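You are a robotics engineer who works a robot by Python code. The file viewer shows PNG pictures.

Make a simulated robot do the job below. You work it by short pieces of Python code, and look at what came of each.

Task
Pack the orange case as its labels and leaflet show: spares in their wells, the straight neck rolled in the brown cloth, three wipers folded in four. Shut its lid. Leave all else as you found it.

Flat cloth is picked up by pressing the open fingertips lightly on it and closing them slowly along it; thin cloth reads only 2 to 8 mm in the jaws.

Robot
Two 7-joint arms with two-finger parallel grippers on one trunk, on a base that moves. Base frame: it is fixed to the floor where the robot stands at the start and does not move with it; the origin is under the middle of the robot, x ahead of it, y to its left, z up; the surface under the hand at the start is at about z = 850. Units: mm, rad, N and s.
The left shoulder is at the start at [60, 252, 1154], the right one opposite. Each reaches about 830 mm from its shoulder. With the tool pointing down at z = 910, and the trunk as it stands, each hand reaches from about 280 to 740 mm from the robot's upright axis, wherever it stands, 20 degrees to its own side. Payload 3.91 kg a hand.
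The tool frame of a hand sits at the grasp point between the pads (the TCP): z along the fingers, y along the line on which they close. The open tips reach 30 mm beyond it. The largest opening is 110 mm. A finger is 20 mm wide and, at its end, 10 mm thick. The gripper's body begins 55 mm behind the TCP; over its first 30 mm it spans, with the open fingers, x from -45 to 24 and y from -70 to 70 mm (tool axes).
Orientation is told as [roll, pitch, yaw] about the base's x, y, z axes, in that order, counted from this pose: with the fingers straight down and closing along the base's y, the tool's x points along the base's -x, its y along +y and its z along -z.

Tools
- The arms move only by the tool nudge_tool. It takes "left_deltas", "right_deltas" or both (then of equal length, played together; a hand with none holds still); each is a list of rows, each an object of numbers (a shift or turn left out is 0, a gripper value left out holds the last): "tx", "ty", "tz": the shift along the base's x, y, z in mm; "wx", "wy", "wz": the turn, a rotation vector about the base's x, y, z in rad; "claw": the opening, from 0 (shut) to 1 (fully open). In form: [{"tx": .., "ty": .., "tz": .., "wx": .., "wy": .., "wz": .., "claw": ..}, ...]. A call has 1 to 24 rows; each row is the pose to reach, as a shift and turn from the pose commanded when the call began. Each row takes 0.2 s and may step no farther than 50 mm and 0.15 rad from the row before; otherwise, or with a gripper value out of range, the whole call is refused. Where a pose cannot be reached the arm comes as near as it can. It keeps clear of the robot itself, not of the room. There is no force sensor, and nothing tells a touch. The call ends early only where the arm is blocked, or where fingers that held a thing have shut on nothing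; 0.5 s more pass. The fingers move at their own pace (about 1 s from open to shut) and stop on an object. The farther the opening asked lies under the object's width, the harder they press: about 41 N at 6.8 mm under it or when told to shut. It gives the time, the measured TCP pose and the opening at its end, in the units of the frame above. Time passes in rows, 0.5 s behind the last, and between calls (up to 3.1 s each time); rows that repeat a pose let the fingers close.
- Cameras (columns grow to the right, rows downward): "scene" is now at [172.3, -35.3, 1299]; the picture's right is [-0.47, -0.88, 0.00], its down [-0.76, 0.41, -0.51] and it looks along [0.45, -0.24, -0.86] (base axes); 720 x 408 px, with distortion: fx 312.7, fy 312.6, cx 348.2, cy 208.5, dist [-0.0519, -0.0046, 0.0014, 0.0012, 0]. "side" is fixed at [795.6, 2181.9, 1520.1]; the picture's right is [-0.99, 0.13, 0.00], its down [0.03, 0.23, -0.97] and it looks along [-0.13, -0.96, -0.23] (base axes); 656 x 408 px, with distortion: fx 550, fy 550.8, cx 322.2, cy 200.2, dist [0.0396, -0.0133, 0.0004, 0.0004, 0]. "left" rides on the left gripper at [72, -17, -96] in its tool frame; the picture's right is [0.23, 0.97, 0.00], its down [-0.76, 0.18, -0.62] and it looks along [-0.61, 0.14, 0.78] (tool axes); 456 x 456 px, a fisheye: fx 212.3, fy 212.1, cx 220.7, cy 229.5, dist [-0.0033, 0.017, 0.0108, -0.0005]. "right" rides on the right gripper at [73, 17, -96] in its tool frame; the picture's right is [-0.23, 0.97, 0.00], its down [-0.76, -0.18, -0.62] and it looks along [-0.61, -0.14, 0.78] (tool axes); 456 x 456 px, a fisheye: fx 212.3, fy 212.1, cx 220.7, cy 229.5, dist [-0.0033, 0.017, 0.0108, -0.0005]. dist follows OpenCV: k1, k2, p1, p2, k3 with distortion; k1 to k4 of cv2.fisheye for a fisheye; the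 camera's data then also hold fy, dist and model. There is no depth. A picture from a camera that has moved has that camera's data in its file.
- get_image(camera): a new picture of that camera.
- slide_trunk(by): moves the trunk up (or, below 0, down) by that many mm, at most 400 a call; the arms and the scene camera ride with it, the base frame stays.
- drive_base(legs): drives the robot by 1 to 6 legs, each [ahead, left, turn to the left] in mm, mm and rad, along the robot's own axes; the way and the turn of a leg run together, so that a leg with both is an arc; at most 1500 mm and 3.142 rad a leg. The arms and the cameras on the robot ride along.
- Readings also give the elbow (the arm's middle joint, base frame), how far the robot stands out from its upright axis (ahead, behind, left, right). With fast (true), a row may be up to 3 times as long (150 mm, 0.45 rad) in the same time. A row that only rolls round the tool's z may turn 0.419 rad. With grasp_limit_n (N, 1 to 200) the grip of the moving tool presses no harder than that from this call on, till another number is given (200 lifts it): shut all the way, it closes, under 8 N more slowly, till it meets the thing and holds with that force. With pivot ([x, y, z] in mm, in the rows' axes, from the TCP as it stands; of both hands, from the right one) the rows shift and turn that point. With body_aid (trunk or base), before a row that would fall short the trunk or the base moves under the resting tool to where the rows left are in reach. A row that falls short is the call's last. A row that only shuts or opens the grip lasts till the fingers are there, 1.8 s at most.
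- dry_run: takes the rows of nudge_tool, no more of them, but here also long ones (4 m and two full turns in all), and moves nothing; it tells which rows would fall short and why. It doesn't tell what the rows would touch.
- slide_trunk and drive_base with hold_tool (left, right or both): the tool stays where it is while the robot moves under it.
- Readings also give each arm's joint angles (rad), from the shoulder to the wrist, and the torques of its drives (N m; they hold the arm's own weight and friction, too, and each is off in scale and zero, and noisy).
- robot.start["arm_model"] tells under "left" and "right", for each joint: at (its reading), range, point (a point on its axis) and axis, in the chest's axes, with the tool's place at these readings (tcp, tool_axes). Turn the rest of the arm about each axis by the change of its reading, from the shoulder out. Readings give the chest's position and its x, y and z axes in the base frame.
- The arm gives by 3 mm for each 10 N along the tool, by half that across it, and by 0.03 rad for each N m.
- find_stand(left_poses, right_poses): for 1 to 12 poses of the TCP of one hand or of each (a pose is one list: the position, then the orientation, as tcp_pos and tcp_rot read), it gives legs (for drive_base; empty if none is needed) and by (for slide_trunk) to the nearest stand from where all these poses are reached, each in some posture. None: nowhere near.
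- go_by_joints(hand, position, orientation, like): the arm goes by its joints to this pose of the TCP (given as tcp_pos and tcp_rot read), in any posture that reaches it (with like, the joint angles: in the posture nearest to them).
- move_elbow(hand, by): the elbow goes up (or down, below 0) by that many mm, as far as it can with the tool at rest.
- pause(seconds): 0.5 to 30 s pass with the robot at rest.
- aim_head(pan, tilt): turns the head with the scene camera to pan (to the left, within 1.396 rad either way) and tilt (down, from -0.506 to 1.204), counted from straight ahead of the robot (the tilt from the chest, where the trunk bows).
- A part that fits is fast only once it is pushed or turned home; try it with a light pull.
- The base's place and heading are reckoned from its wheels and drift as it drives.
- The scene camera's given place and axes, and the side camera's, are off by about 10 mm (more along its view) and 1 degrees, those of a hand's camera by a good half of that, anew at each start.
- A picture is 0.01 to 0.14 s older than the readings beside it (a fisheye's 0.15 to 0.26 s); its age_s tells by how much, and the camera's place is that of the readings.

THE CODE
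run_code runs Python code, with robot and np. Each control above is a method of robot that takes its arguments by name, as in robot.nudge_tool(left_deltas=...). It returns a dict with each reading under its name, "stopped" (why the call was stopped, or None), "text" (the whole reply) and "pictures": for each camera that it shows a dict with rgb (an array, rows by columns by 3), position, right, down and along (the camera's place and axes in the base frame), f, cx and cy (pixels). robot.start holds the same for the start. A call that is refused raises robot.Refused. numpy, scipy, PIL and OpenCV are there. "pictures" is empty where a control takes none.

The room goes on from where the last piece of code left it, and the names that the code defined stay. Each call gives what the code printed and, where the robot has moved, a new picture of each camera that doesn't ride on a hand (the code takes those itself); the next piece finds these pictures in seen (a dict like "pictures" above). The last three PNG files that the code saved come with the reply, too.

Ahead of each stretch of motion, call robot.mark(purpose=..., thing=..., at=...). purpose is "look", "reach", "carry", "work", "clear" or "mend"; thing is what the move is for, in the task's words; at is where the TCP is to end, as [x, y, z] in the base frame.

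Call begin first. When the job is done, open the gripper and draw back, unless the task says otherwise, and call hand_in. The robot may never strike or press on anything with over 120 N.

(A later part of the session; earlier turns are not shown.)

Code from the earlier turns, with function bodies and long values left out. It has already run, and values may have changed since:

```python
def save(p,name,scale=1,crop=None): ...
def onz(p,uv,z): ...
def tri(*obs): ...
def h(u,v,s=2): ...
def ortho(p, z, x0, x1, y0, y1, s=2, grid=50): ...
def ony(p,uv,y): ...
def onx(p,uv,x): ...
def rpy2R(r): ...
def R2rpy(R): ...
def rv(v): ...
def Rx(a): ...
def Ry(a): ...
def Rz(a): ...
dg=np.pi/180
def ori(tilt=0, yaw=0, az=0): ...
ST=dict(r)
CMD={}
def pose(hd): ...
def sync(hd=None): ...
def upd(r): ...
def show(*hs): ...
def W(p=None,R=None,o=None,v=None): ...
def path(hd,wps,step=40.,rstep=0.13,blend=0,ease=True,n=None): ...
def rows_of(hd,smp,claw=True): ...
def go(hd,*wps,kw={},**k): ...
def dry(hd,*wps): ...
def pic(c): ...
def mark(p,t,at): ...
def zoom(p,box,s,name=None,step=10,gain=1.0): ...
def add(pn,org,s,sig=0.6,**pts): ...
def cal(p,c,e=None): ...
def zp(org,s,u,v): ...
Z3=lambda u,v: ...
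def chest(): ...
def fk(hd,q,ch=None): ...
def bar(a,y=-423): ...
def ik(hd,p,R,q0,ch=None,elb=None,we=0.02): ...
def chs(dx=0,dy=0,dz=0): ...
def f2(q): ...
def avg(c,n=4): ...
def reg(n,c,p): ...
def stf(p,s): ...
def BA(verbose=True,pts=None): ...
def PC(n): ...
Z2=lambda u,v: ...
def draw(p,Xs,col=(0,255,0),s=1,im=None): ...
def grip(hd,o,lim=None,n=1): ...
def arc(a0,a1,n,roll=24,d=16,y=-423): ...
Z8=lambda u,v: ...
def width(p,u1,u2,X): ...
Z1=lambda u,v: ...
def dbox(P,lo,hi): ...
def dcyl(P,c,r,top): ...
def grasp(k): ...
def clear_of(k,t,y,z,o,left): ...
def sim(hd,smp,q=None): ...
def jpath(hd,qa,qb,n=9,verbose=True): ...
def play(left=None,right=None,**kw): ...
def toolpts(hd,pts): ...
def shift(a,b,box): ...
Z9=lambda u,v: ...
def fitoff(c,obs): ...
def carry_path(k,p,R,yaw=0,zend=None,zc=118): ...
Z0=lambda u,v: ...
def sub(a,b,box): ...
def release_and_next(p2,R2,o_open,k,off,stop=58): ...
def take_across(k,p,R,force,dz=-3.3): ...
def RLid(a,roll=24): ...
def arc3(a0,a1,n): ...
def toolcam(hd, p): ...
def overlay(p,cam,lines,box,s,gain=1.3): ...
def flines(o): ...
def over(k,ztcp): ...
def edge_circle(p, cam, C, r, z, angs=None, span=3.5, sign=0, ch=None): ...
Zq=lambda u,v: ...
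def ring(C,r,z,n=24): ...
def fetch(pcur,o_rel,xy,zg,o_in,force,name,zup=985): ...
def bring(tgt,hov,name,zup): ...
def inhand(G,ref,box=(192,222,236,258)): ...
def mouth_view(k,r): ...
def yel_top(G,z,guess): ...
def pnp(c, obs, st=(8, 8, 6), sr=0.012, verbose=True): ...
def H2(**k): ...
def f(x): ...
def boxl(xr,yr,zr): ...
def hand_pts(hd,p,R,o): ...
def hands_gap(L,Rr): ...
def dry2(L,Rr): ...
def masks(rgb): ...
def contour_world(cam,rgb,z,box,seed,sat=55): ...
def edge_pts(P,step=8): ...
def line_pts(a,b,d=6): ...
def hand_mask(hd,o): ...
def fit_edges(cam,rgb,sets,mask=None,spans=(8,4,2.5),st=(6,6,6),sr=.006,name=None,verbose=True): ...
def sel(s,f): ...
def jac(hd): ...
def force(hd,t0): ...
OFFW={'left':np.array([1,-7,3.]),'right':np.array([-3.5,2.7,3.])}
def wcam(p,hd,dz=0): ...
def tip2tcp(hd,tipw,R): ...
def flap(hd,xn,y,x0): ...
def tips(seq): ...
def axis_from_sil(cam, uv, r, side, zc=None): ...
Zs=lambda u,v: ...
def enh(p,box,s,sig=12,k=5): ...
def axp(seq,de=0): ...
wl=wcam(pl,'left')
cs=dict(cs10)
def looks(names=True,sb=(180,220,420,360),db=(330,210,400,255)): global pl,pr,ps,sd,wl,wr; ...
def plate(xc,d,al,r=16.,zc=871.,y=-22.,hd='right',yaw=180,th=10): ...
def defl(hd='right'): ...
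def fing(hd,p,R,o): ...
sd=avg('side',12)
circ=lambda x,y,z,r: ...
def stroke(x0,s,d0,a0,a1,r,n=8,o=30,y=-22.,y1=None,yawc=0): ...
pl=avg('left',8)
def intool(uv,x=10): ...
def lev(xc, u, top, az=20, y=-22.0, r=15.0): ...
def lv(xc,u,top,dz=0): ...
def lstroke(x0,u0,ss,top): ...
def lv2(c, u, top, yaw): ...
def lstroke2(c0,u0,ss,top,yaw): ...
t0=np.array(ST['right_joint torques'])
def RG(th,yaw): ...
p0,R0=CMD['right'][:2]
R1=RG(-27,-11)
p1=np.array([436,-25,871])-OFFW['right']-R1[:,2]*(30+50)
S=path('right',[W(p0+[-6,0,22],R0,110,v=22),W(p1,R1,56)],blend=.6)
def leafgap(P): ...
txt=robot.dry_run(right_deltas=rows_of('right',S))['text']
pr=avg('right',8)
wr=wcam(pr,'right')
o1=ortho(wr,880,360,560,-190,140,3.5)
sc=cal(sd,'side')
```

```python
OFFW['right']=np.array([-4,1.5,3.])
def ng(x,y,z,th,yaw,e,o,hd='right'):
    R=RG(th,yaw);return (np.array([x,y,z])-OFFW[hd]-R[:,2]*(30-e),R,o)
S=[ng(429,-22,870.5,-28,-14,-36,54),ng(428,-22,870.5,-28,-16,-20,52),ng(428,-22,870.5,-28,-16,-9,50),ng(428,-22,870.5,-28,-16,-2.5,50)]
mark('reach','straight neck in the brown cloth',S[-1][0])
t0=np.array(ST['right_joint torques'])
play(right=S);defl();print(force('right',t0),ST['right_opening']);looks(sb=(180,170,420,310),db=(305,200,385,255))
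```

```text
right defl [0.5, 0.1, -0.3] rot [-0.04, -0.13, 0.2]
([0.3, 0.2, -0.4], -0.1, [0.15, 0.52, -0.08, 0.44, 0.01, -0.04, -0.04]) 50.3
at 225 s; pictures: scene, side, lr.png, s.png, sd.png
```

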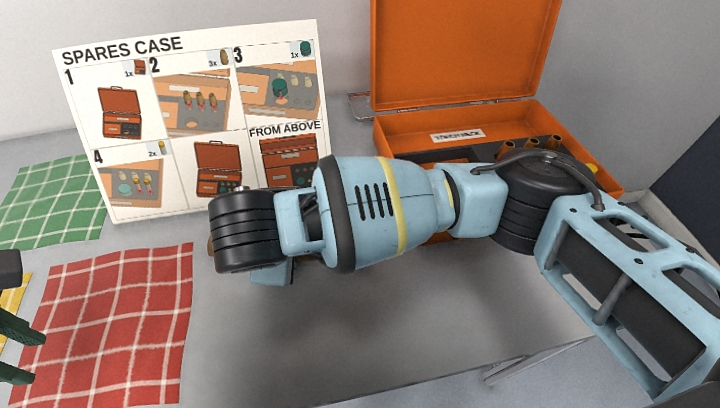

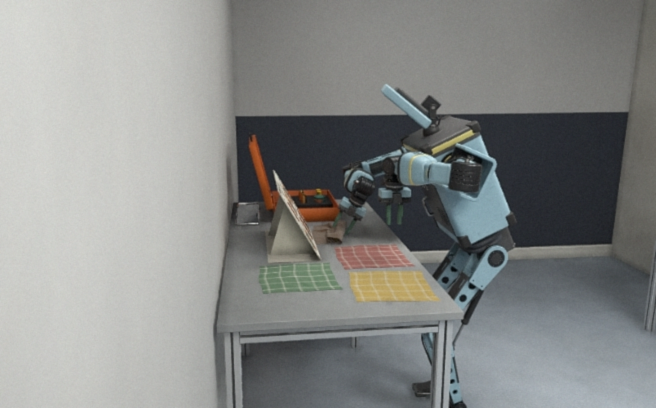

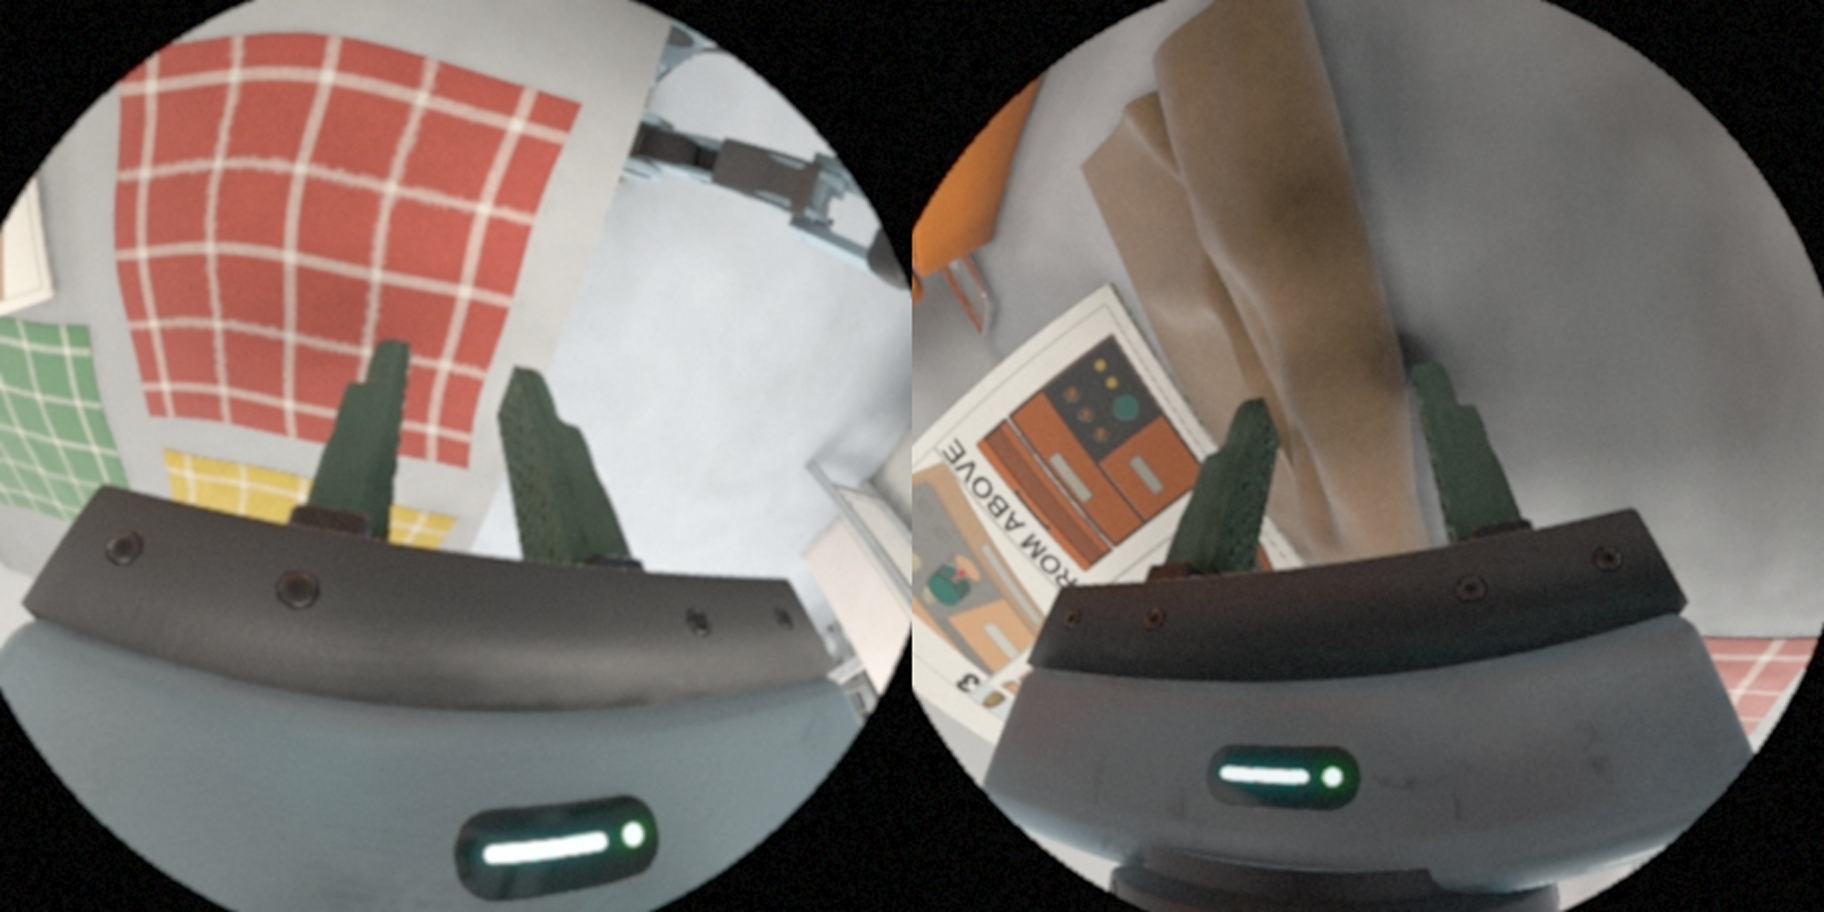

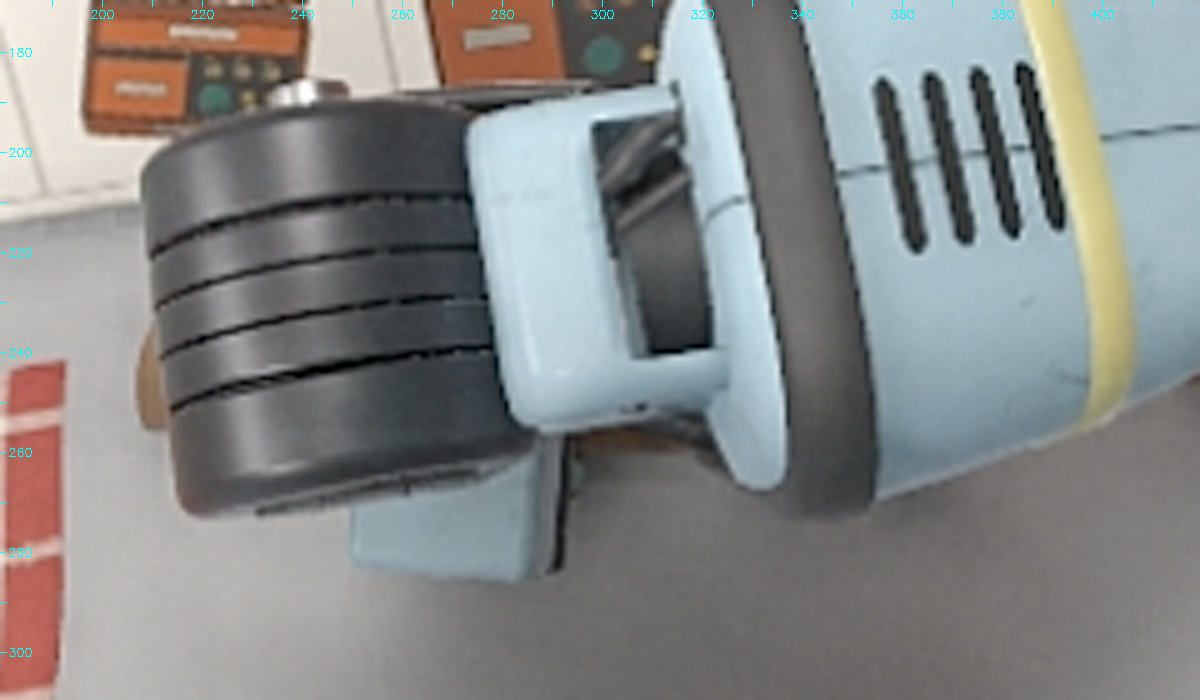

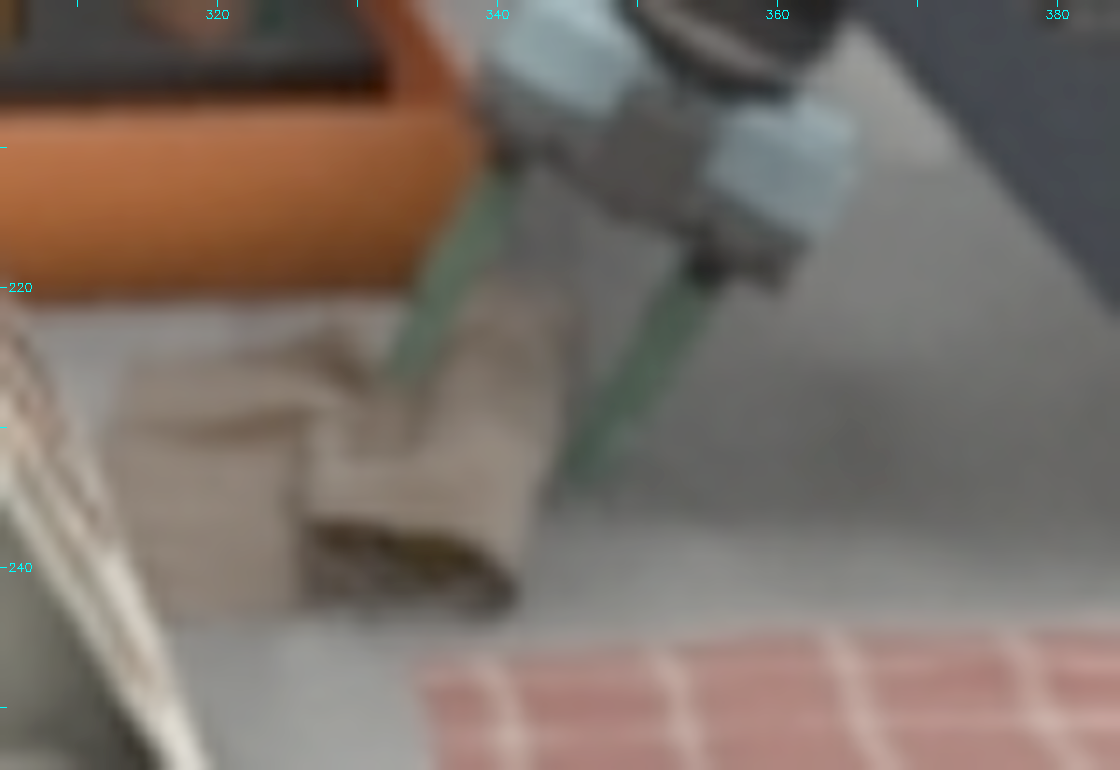

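```python
S=[ng(428,-22,870.5,-28,-16,0,42),ng(428,-22,870.5,-28,-16,2.5,35),ng(428,-22,870.5,-28,-16,4,0),ng(428,-22,870.5,-28,-16,4,0),ng(428,-22,870.5,-28,-16,4,0)]
play(right=S,grasp_limit_n=35);defl();print(ST['right_opening'])
if 24<ST['right_opening']<36:
    S=[]
    for t in np.linspace(0,1,11)[1:]:
        s=.5*t+.5*(3*t*t-2*t**3)
        S.append(ng(428-78*s,-22,870.5+min(1,t*4)*7-2*max(0,(t-.7)/.3),-28+60*s,-16*(1-s),4,0))
    mark('work','roll the straight neck in the brown cloth',S[-1][0])
    play(right=S);defl();print(ST['right_opening'])
looks(sb=(180,190,420,330),db=(315,200,395,255))
```

```text
right defl [0.1, -0.4, 1.2] rot [0.08, -0.34, 0.08]
28.1
right defl [0.2, 0.0, 0.2] rot [0.17, 0.03, -0.1]
28.1
at 228 s; pictures: scene, side, lr.png, s.png, sd.png
```

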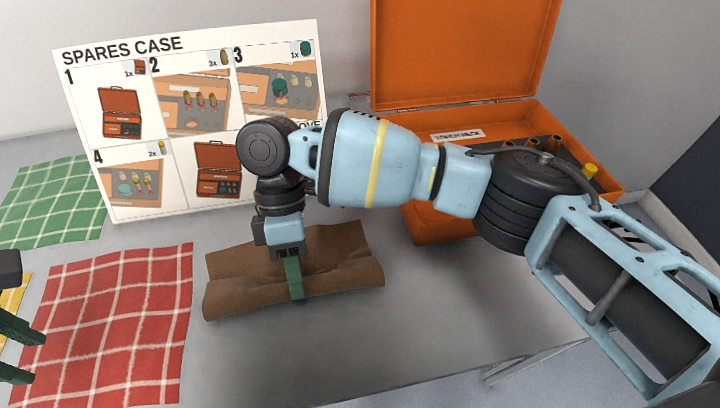

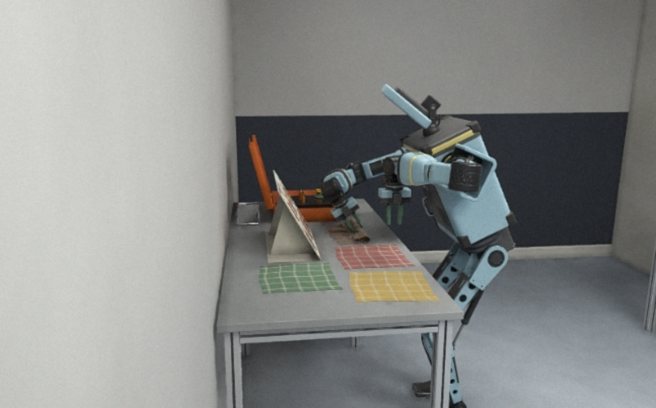

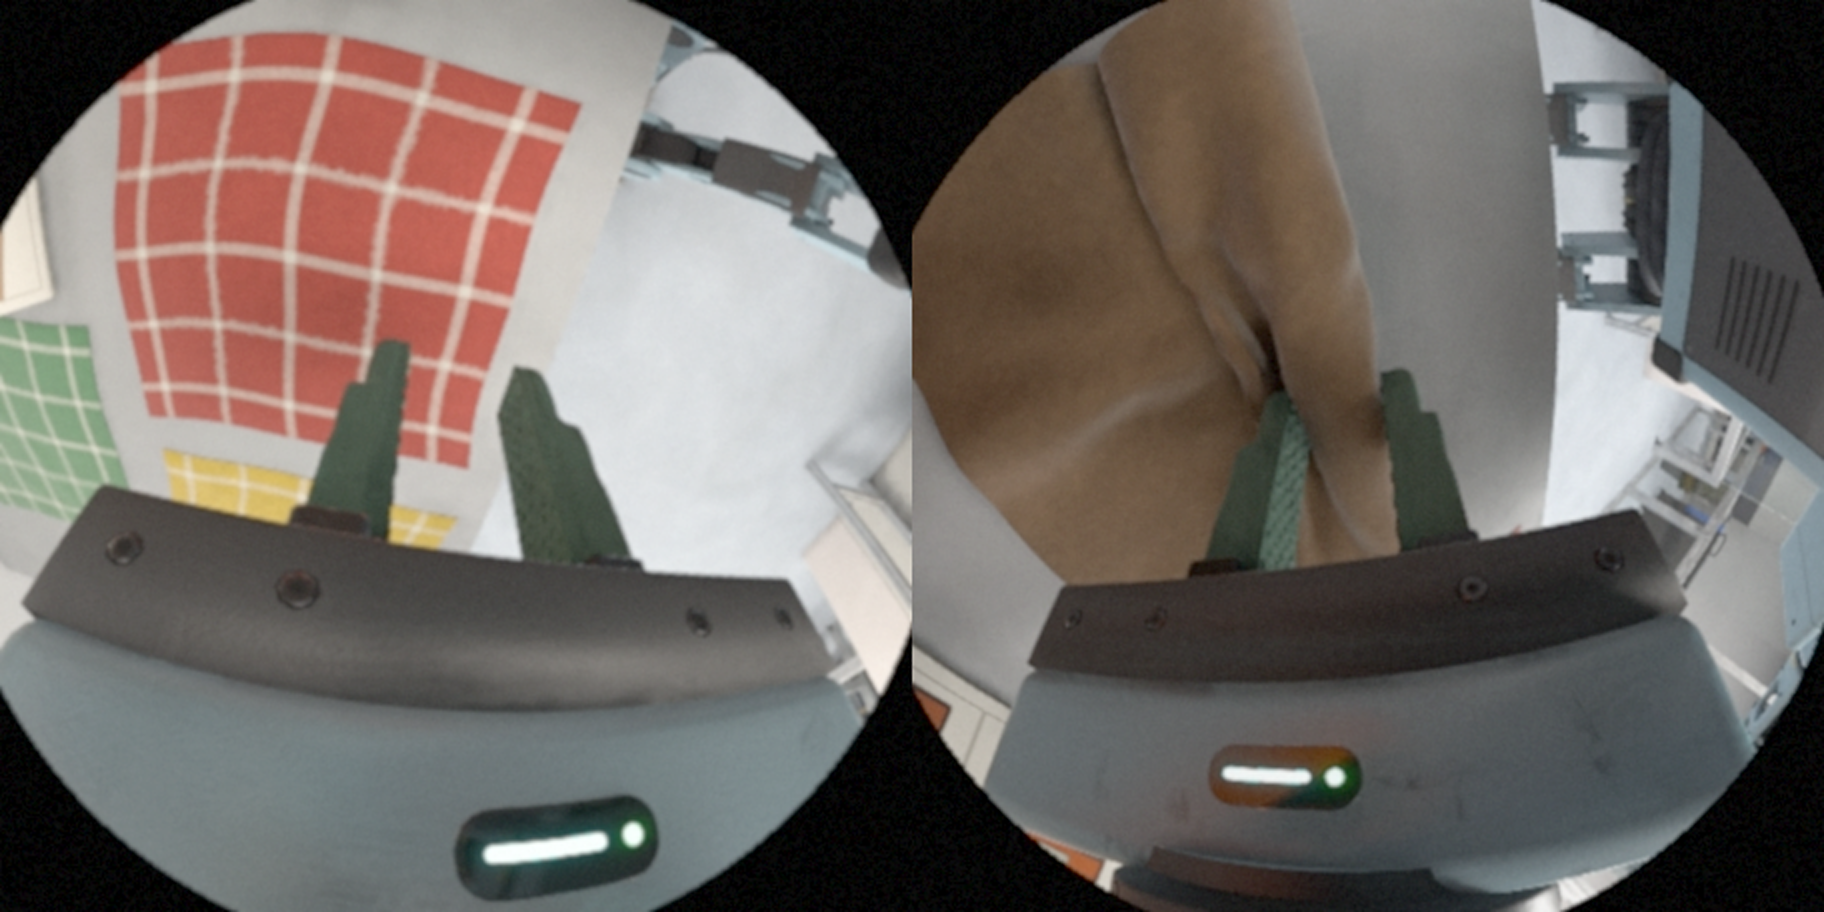

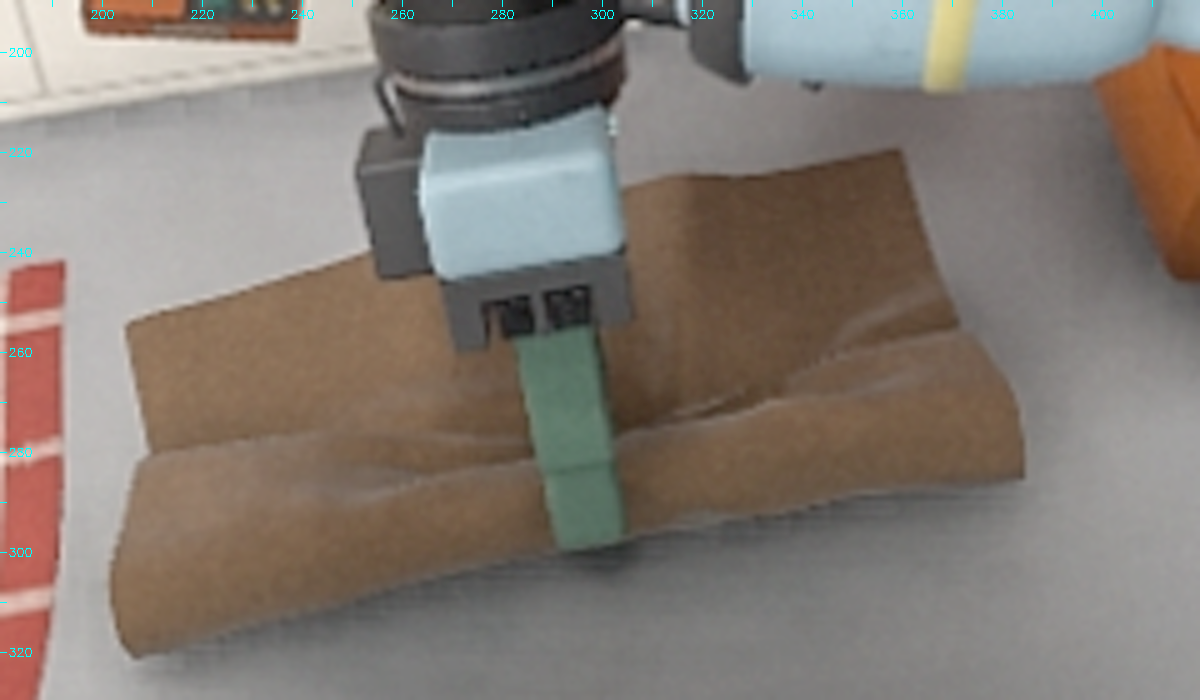

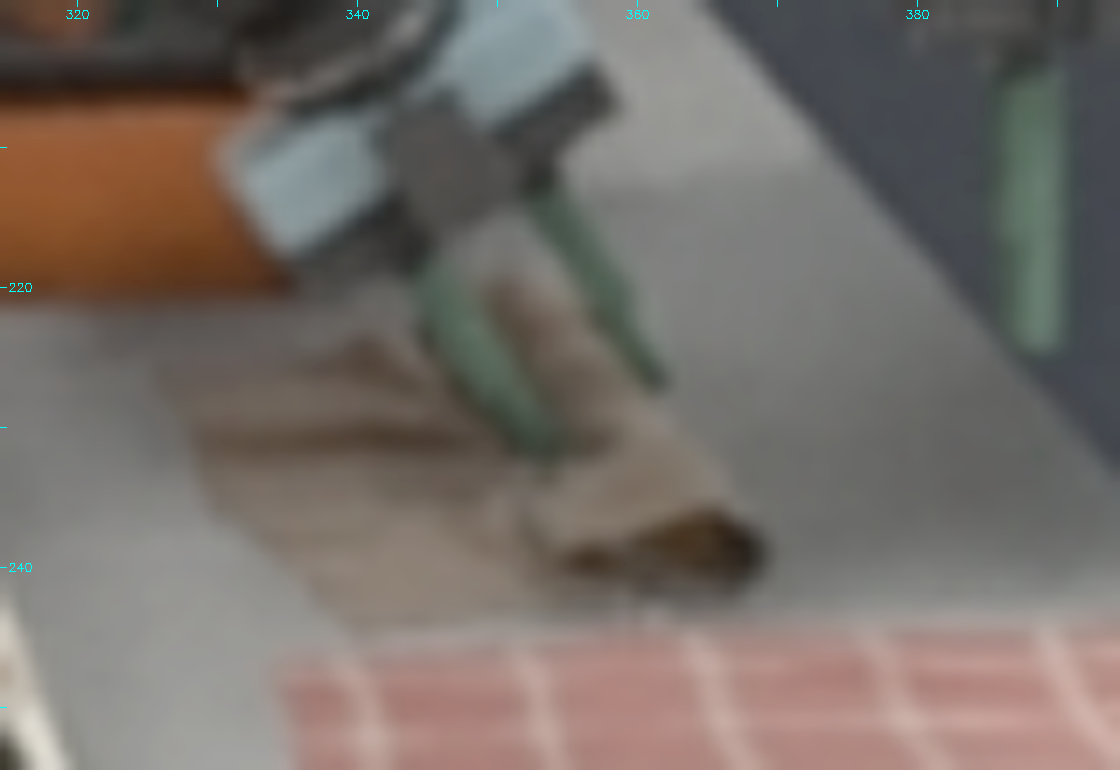

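```python
for uv in [(205,255),(225,248),(250,241),(305,227),(316,225),(332,225),(360,220)]: print('edge',onz(cs,uv,855.5).round())
for uv in [(208,282),(240,276),(330,267),(372,256)]: print('pleat',onz(cs,uv,863).round())
S1=[ng(350,-22,873,30,0,4,0),ng(350,-22,872,29,0,1,38),ng(350,-22,872,29,0,-3,44),ng(350,-22,872,29,0,-18,44)]
sv=list(CMD['right']);CMD['right']=list(S1[-1])
RP=ori(0,90)
pR=np.array([440,-108,925.])-OFFW['right']*[1,1,0];pL=np.array([428,64,925.])-OFFW['left']*[1,1,0]
Rp=S1+path('right',[W(S1[-1][0]-S1[-1][1][:,2]*30,None,44,v=22),W(pR+[-15,15,18],RG(6,0),32),W(pR,RG(0,3),28)],blend=.6)
CMD['right']=sv
Lp=[tuple(CMD['left'])]*4+path('left',[W([390,150,975],RP,28,v=34),W(pL,RG(0,6),28,v=25)],blend=.8,n=len(Rp)-4)
print(len(Lp),len(Rp),hands_gap(Lp,Rp));print(dry2(Lp,Rp))
print([int(hand_pts('right',p+OFFW['right'],R,o)[:,2].min()) for p,R,o in Rp])
# reach of the end of the wrap
def tp(hd,x,y,z,th,o=0,yaw=0): R=RG(th,yaw);return (np.array([x,y,z])-OFFW[hd]-R[:,2]*30,R,o)
for th in(-45,-60):
    print(dry2([Lp[-1],tp('left',338,64,893,th)],[Rp[-1],tp('right',338,-108,893,th)])[:300])
```

```text
edge [448. 129. 856.]
edge [455.  96. 856.]
edge [462.  53. 856.]
edge [473. -45. 856.]
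edge [473. -65. 856.]
edge [468. -93. 856.]
edge [ 469. -145.  856.]
pleat [392. 118. 863.]
pleat [393.  68. 863.]
pleat [381. -75. 863.]
pleat [ 388. -147.  863.]
15 11 [197, 195, 196, 197, 181, 155, 138, 127, 119, 109, 96, 77, 57, 39, 29]
every row is in reach
[864, 857, 859, 872, 880, 895, 902, 906, 910, 905, 898]
every row is in reach
every row is in reach
at 228 s; pictures: scene, side
```

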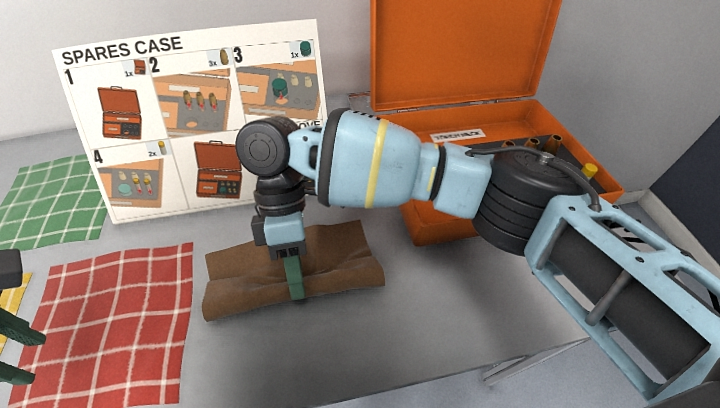

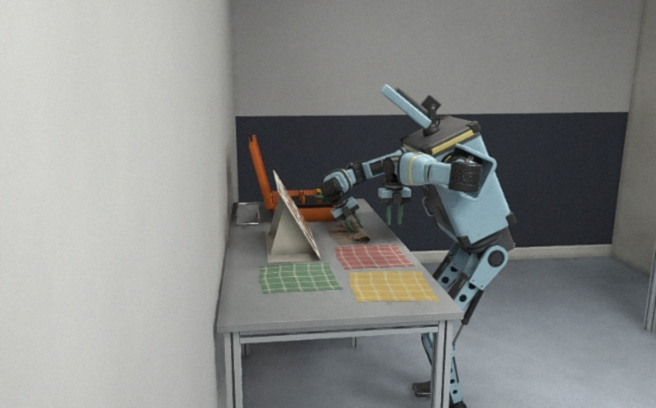

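```python
sv=list(CMD['right']);CMD['right']=list(S1[-1])
pR=np.array([442,-96,920.])-OFFW['right']*[1,1,0];pL=np.array([432,78,920.])-OFFW['left']*[1,1,0]
Rp=S1+path('right',[W(S1[-1][0]-S1[-1][1][:,2]*30,None,44,v=22),W(pR+[-15,15,20],RG(6,0),32,v=25),W(pR,RG(0,2),28,v=15)],blend=.6)
CMD['right']=sv
Lp=[tuple(CMD['left'])]*3+path('left',[W([395,150,970],RP,28,v=38),W(pL,RG(0,6),28,v=28)],blend=.8,n=len(Rp)-3)
print(len(Lp),len(Rp),hands_gap(Lp,Rp));txt=dry2(Lp,Rp);print(txt)
mark('clear','straight neck in the brown cloth',Rp[3][0])
play(left=Lp[:4],right=Rp[:4],grasp_limit_n=200);print(ST['right_opening'])
if ST['right_opening']>40 and 'every row' in txt:
    mark('reach','brown cloth',Rp[-1][0])
    play(left=Lp[4:],right=Rp[4:])
show();looks(sb=(180,190,420,330),db=(315,200,395,255))
```

```text
12 12 [197, 195, 196, 180, 146, 115, 91, 75, 62, 51, 37, 30]
every row is in reach
44.1
left pos [431.6, 84.4, 920.0] rot [0.0, 0.0, 1.672] open 27.3 elb [305.9, 355.1, 1188.1] 
   q [2.155, 0.497, -1.888, 1.759, -1.489, 1.306, -0.234] tq [17.36, 2.89, 6.82, -0.36, 0.24, -0.43, -0.31] 
   cmd [431.  85. 920.]
right pos [446.2, -98.1, 920.1] rot [0.005, -0.002, 1.602] open 29.2 elb [316.0, -378.0, 1117.1] 
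   q [1.894, 0.377, -1.543, 1.613, 1.466, -1.56, -0.375] tq [17.59, -0.68, 9.37, 0.74, 0.01, -0.13, -0.02] 
   cmd [446.  -97.5 920. ]
t 231.8 stopped None base [-58.0, -29.7, -0.007] chest [-18.6, -28.9, 1161.9]
at 232 s; pictures: scene, side, lr.png, s.png, sd.png
```

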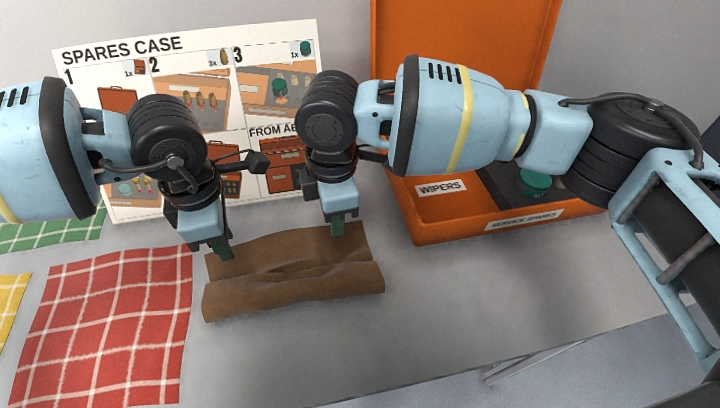

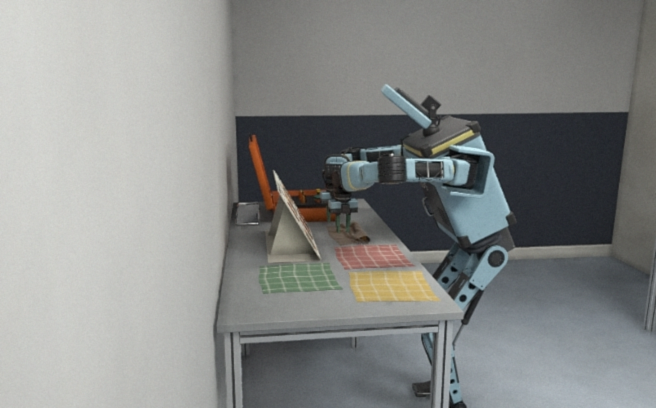

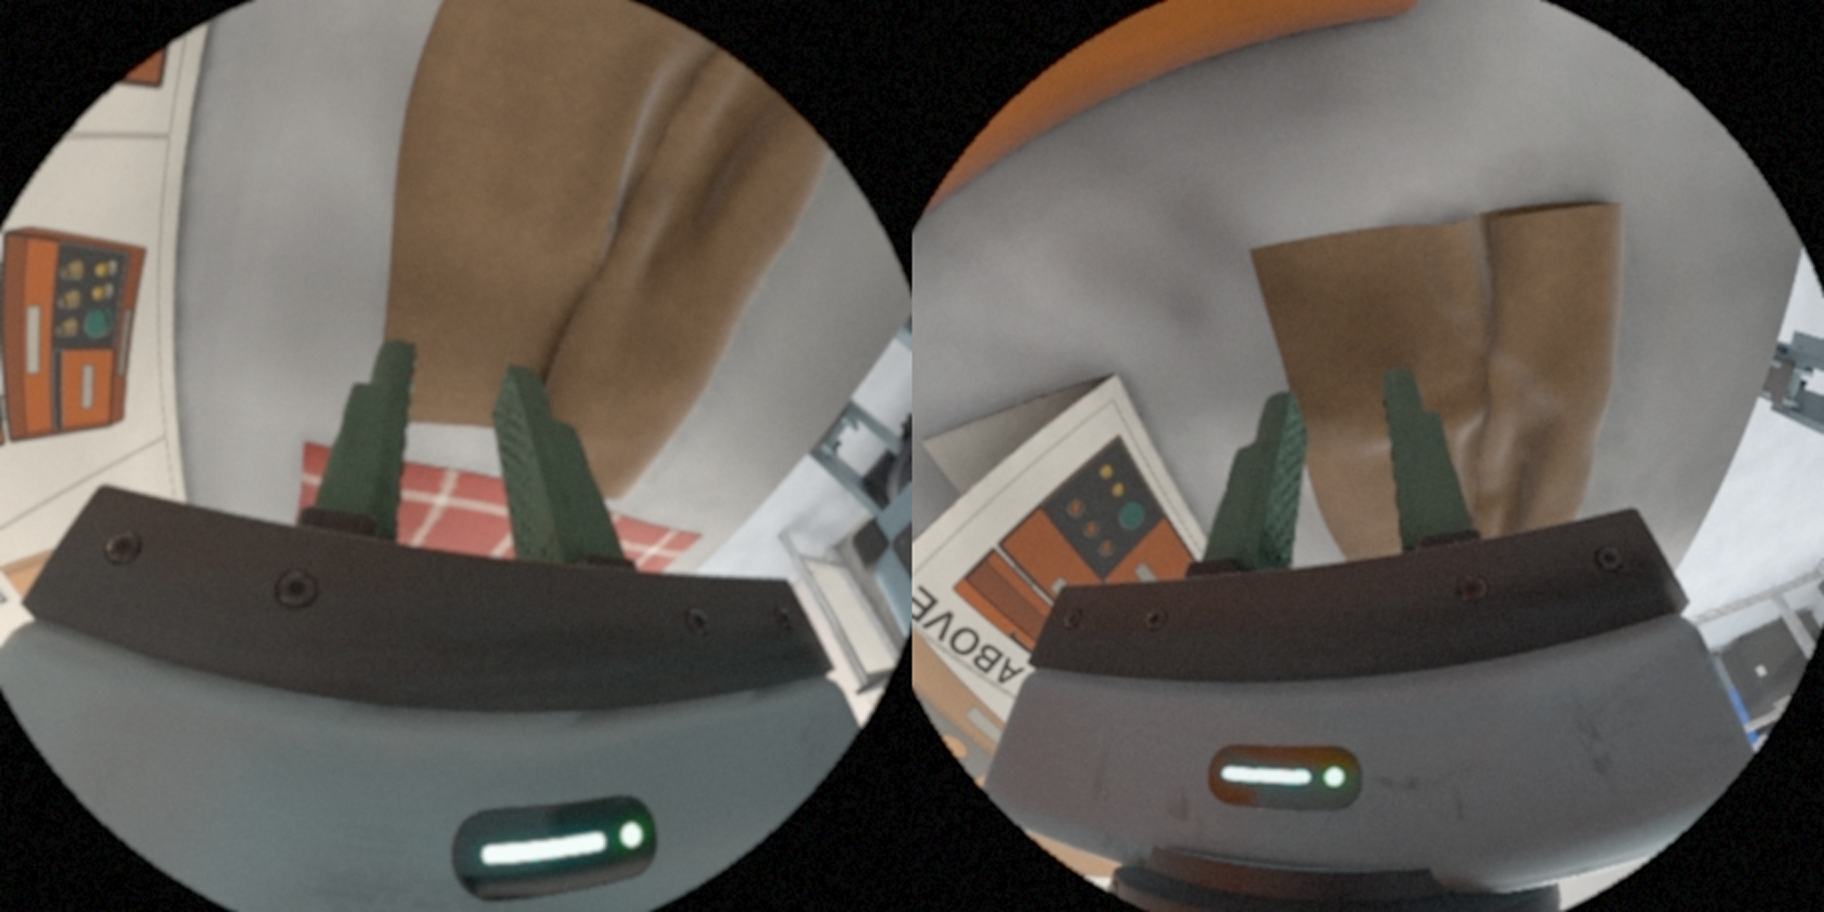

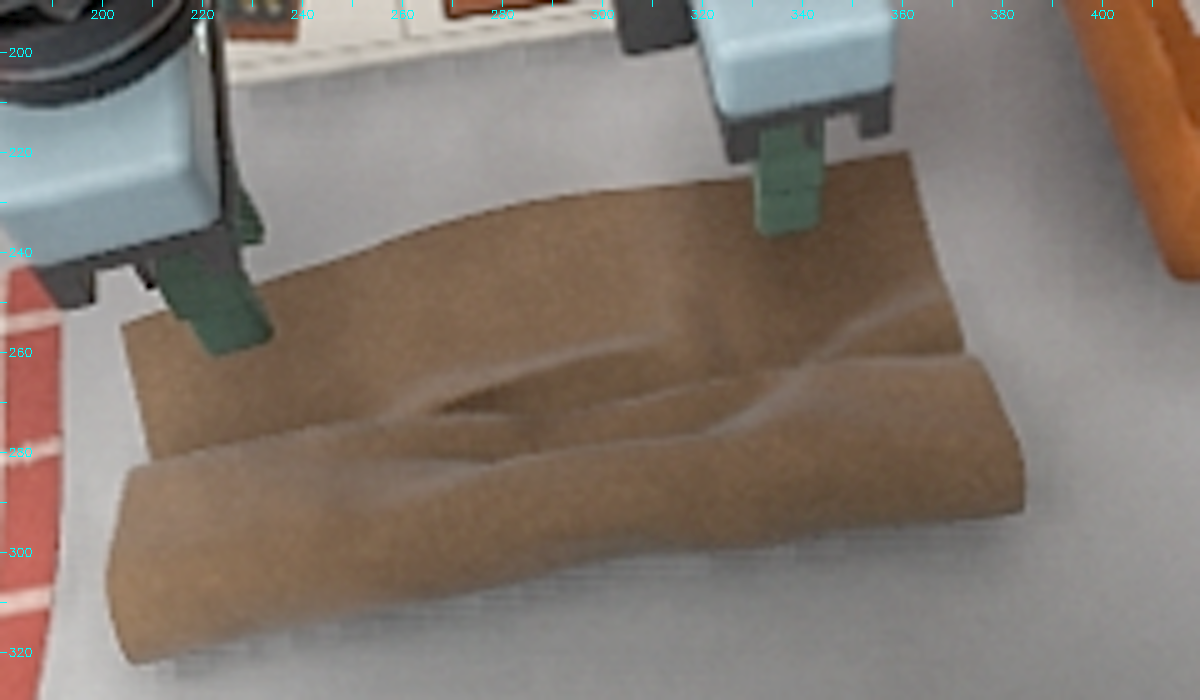

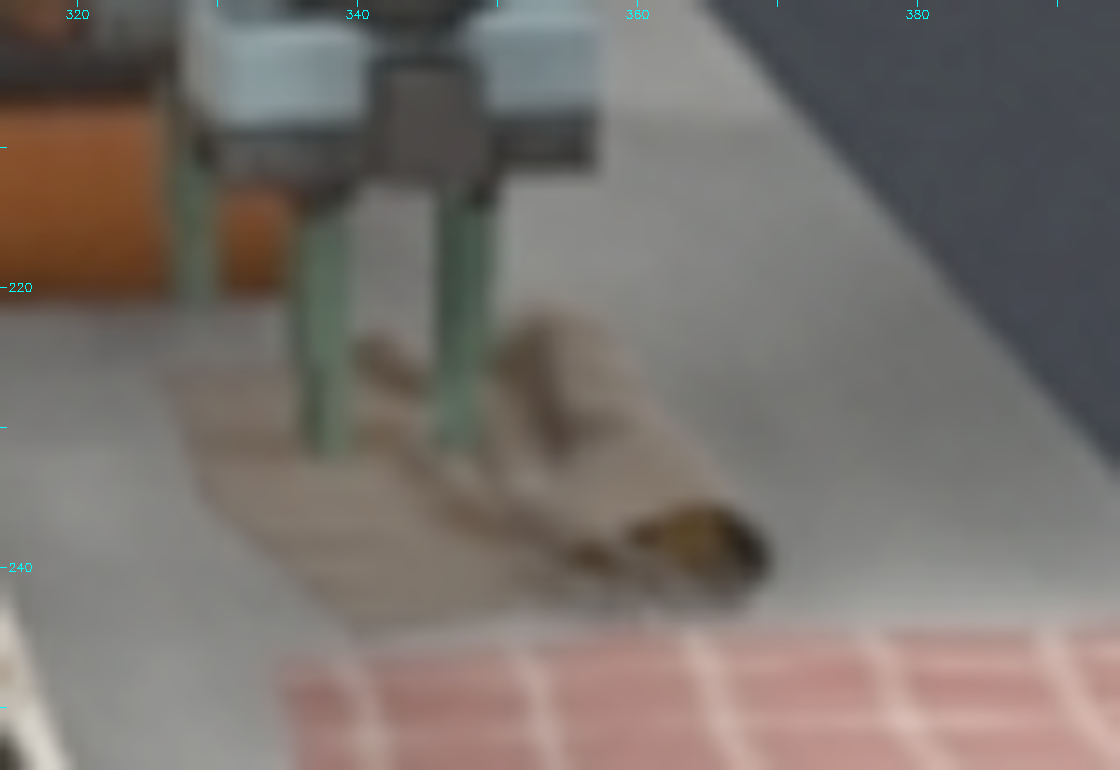

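```python
def foot(hd,p,R,o,z=855.5):
    L=[]
    for s in(1,-1):
        c=[p+R@np.array([a,s*(o/2+b),30]) for a,b in((10,0),(10,10),(-10,10),(-10,0))]
        c=[np.array([q[0],q[1],z]) for q in c];L+=list(zip(c,c[1:]+c[:1]))
    return L
ims=[]
for hd,c,pp in(('left',wcam(pl,'left',0),pl),('right',wr,pr)):
    p,R=pose(hd);ims.append(overlay(pp,c,foot(hd,p+OFFW[hd],R,28),(150,90,330,250),5,gain=1.7))
save(np.hstack(ims),'a.png')
for uv in [(388,300),(393,230),(405,120)]: print('L edge',onz(wl,h(*uv),855.5).round(1))
for uv in [(1252,250),(1272,320),(1288,380)]: print('R edge',onz(wr,h(uv[0]-912,uv[1]),855.5).round(1))
sc=cal(sd,'side');print('neck left end',ony(sc,(363.8,237.8),88).round(1))
for uv in [(230,318),(260,311),(290,303),(330,298),(360,294)]: print('back',onz(cs,uv,866).round())
```

```text
L edge [459.7  70.9 855.5]
L edge [465.3  44.7 855.5]
L edge [473.    6.  855.5]
R edge [ 468.  -150.2  855.5]
R edge [ 468.2 -120.   855.5]
R edge [469.2 -91.6 855.5]
neck left end [345.   88.  866.8]
back [326.  82. 866.]
back [328.  38. 866.]
back [332.  -7. 866.]
back [328. -66. 866.]
back [ 325. -112.  866.]
at 232 s; pictures: a.png
```

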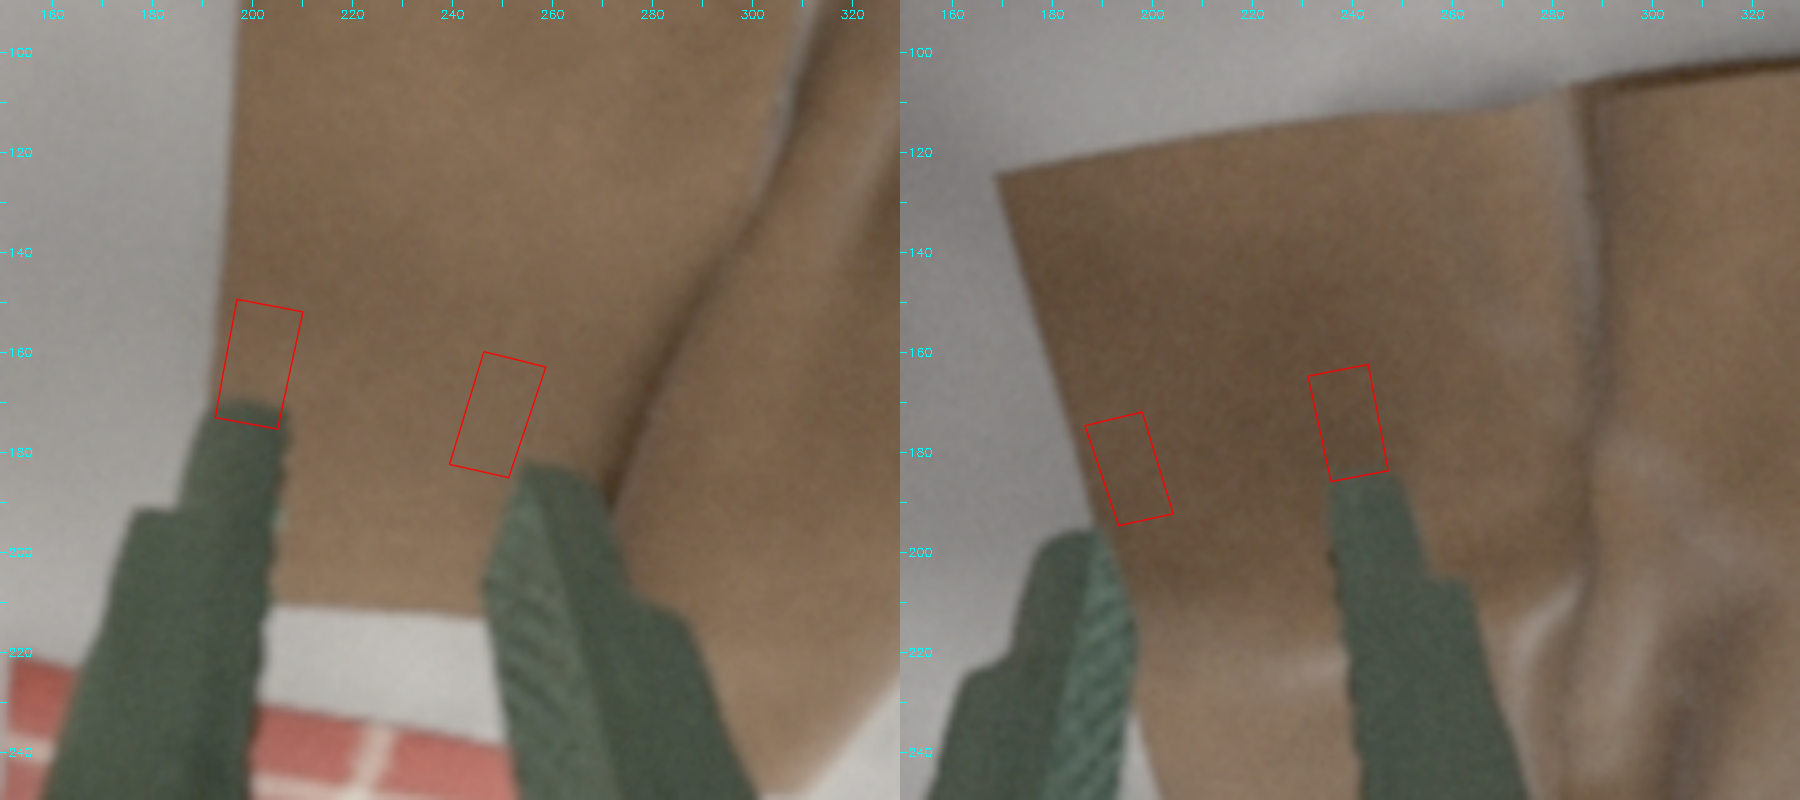

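```python
T0={hd:np.array(ST[hd+'_joint torques']) for hd in('left','right')}
def down(zs,dx=0):
    return {hd:[(np.array([CMD[hd][0][0]+dx,CMD[hd][0][1],z]),CMD[hd][1],CMD[hd][2]) for z in zs] for hd in('left','right')}
A=down([906,892,884,880.5],-1)
mark('reach','brown cloth',A['right'][-1][0])
play(**A)
for hd in A: defl(hd);print(force(hd,T0[hd]))
```

```text
left defl [0.8, -0.1, 1.8] rot [-0.1, -0.18, -0.2]
([0.6, 0.1, 2.1], 2.4, [-1.78, 0.01, -0.21, 0.29, 0.12, 0.05, -0.2])
right defl [0.9, 0.5, 3.8] rot [0.3, -0.39, 0.19]
([0.4, 0.2, 9.2], 9.5, [-4.27, 0.02, -3.24, -0.09, 0.04, -0.1, -0.11])
at 234 s; pictures: scene, side
```

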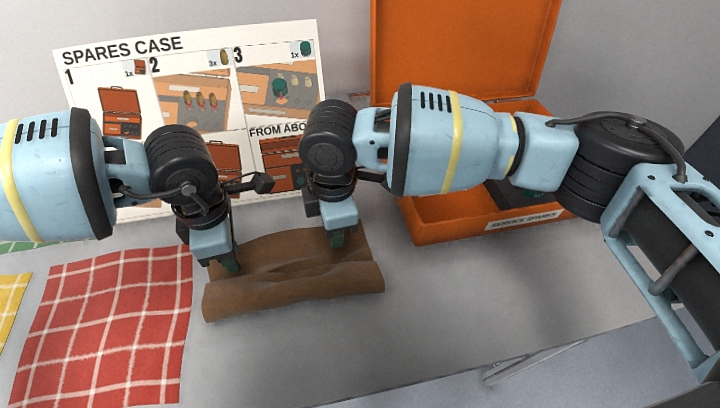

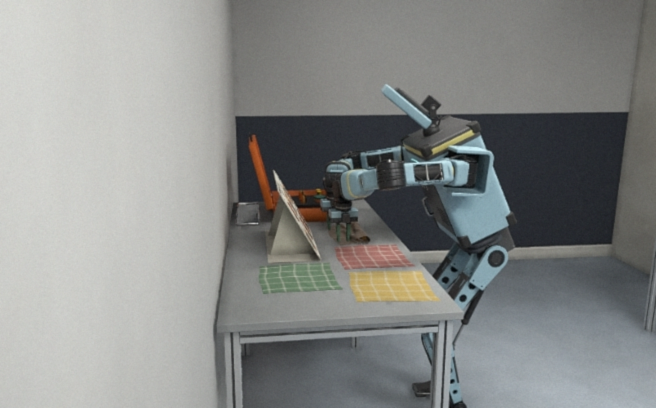

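```python
def pinch(zs,shift=None,os=(24,19,14,0,0,0),fr=(.15,.35,.55,.85,1,1),lim=30):
    A={}
    for hd,z in zs.items():
        p,R,o=CMD[hd];sh=np.zeros(3) if shift is None else np.array(shift,float)
        A[hd]=[(np.array([p[0],p[1],z])+sh*f,R,oo) for oo,f in zip(os,fr)]
    return play(**A,grasp_limit_n=lim)
mark('work','brown cloth',CMD['right'][0])
pinch({'left':879.6,'right':881.6},(-12,0,0))
print(ST['left_opening'],ST['right_opening']);defl('left');defl('right')
looks(sb=(180,190,420,330),db=(315,200,395,255))
```

```text
1.6 2.0
left defl [0.6, -0.6, 2.8] rot [-0.01, -0.4, 0.2]
right defl [1.1, 0.1, 2.6] rot [0.13, -0.51, 0.19]
at 235 s; pictures: scene, side, lr.png, s.png, sd.png
```

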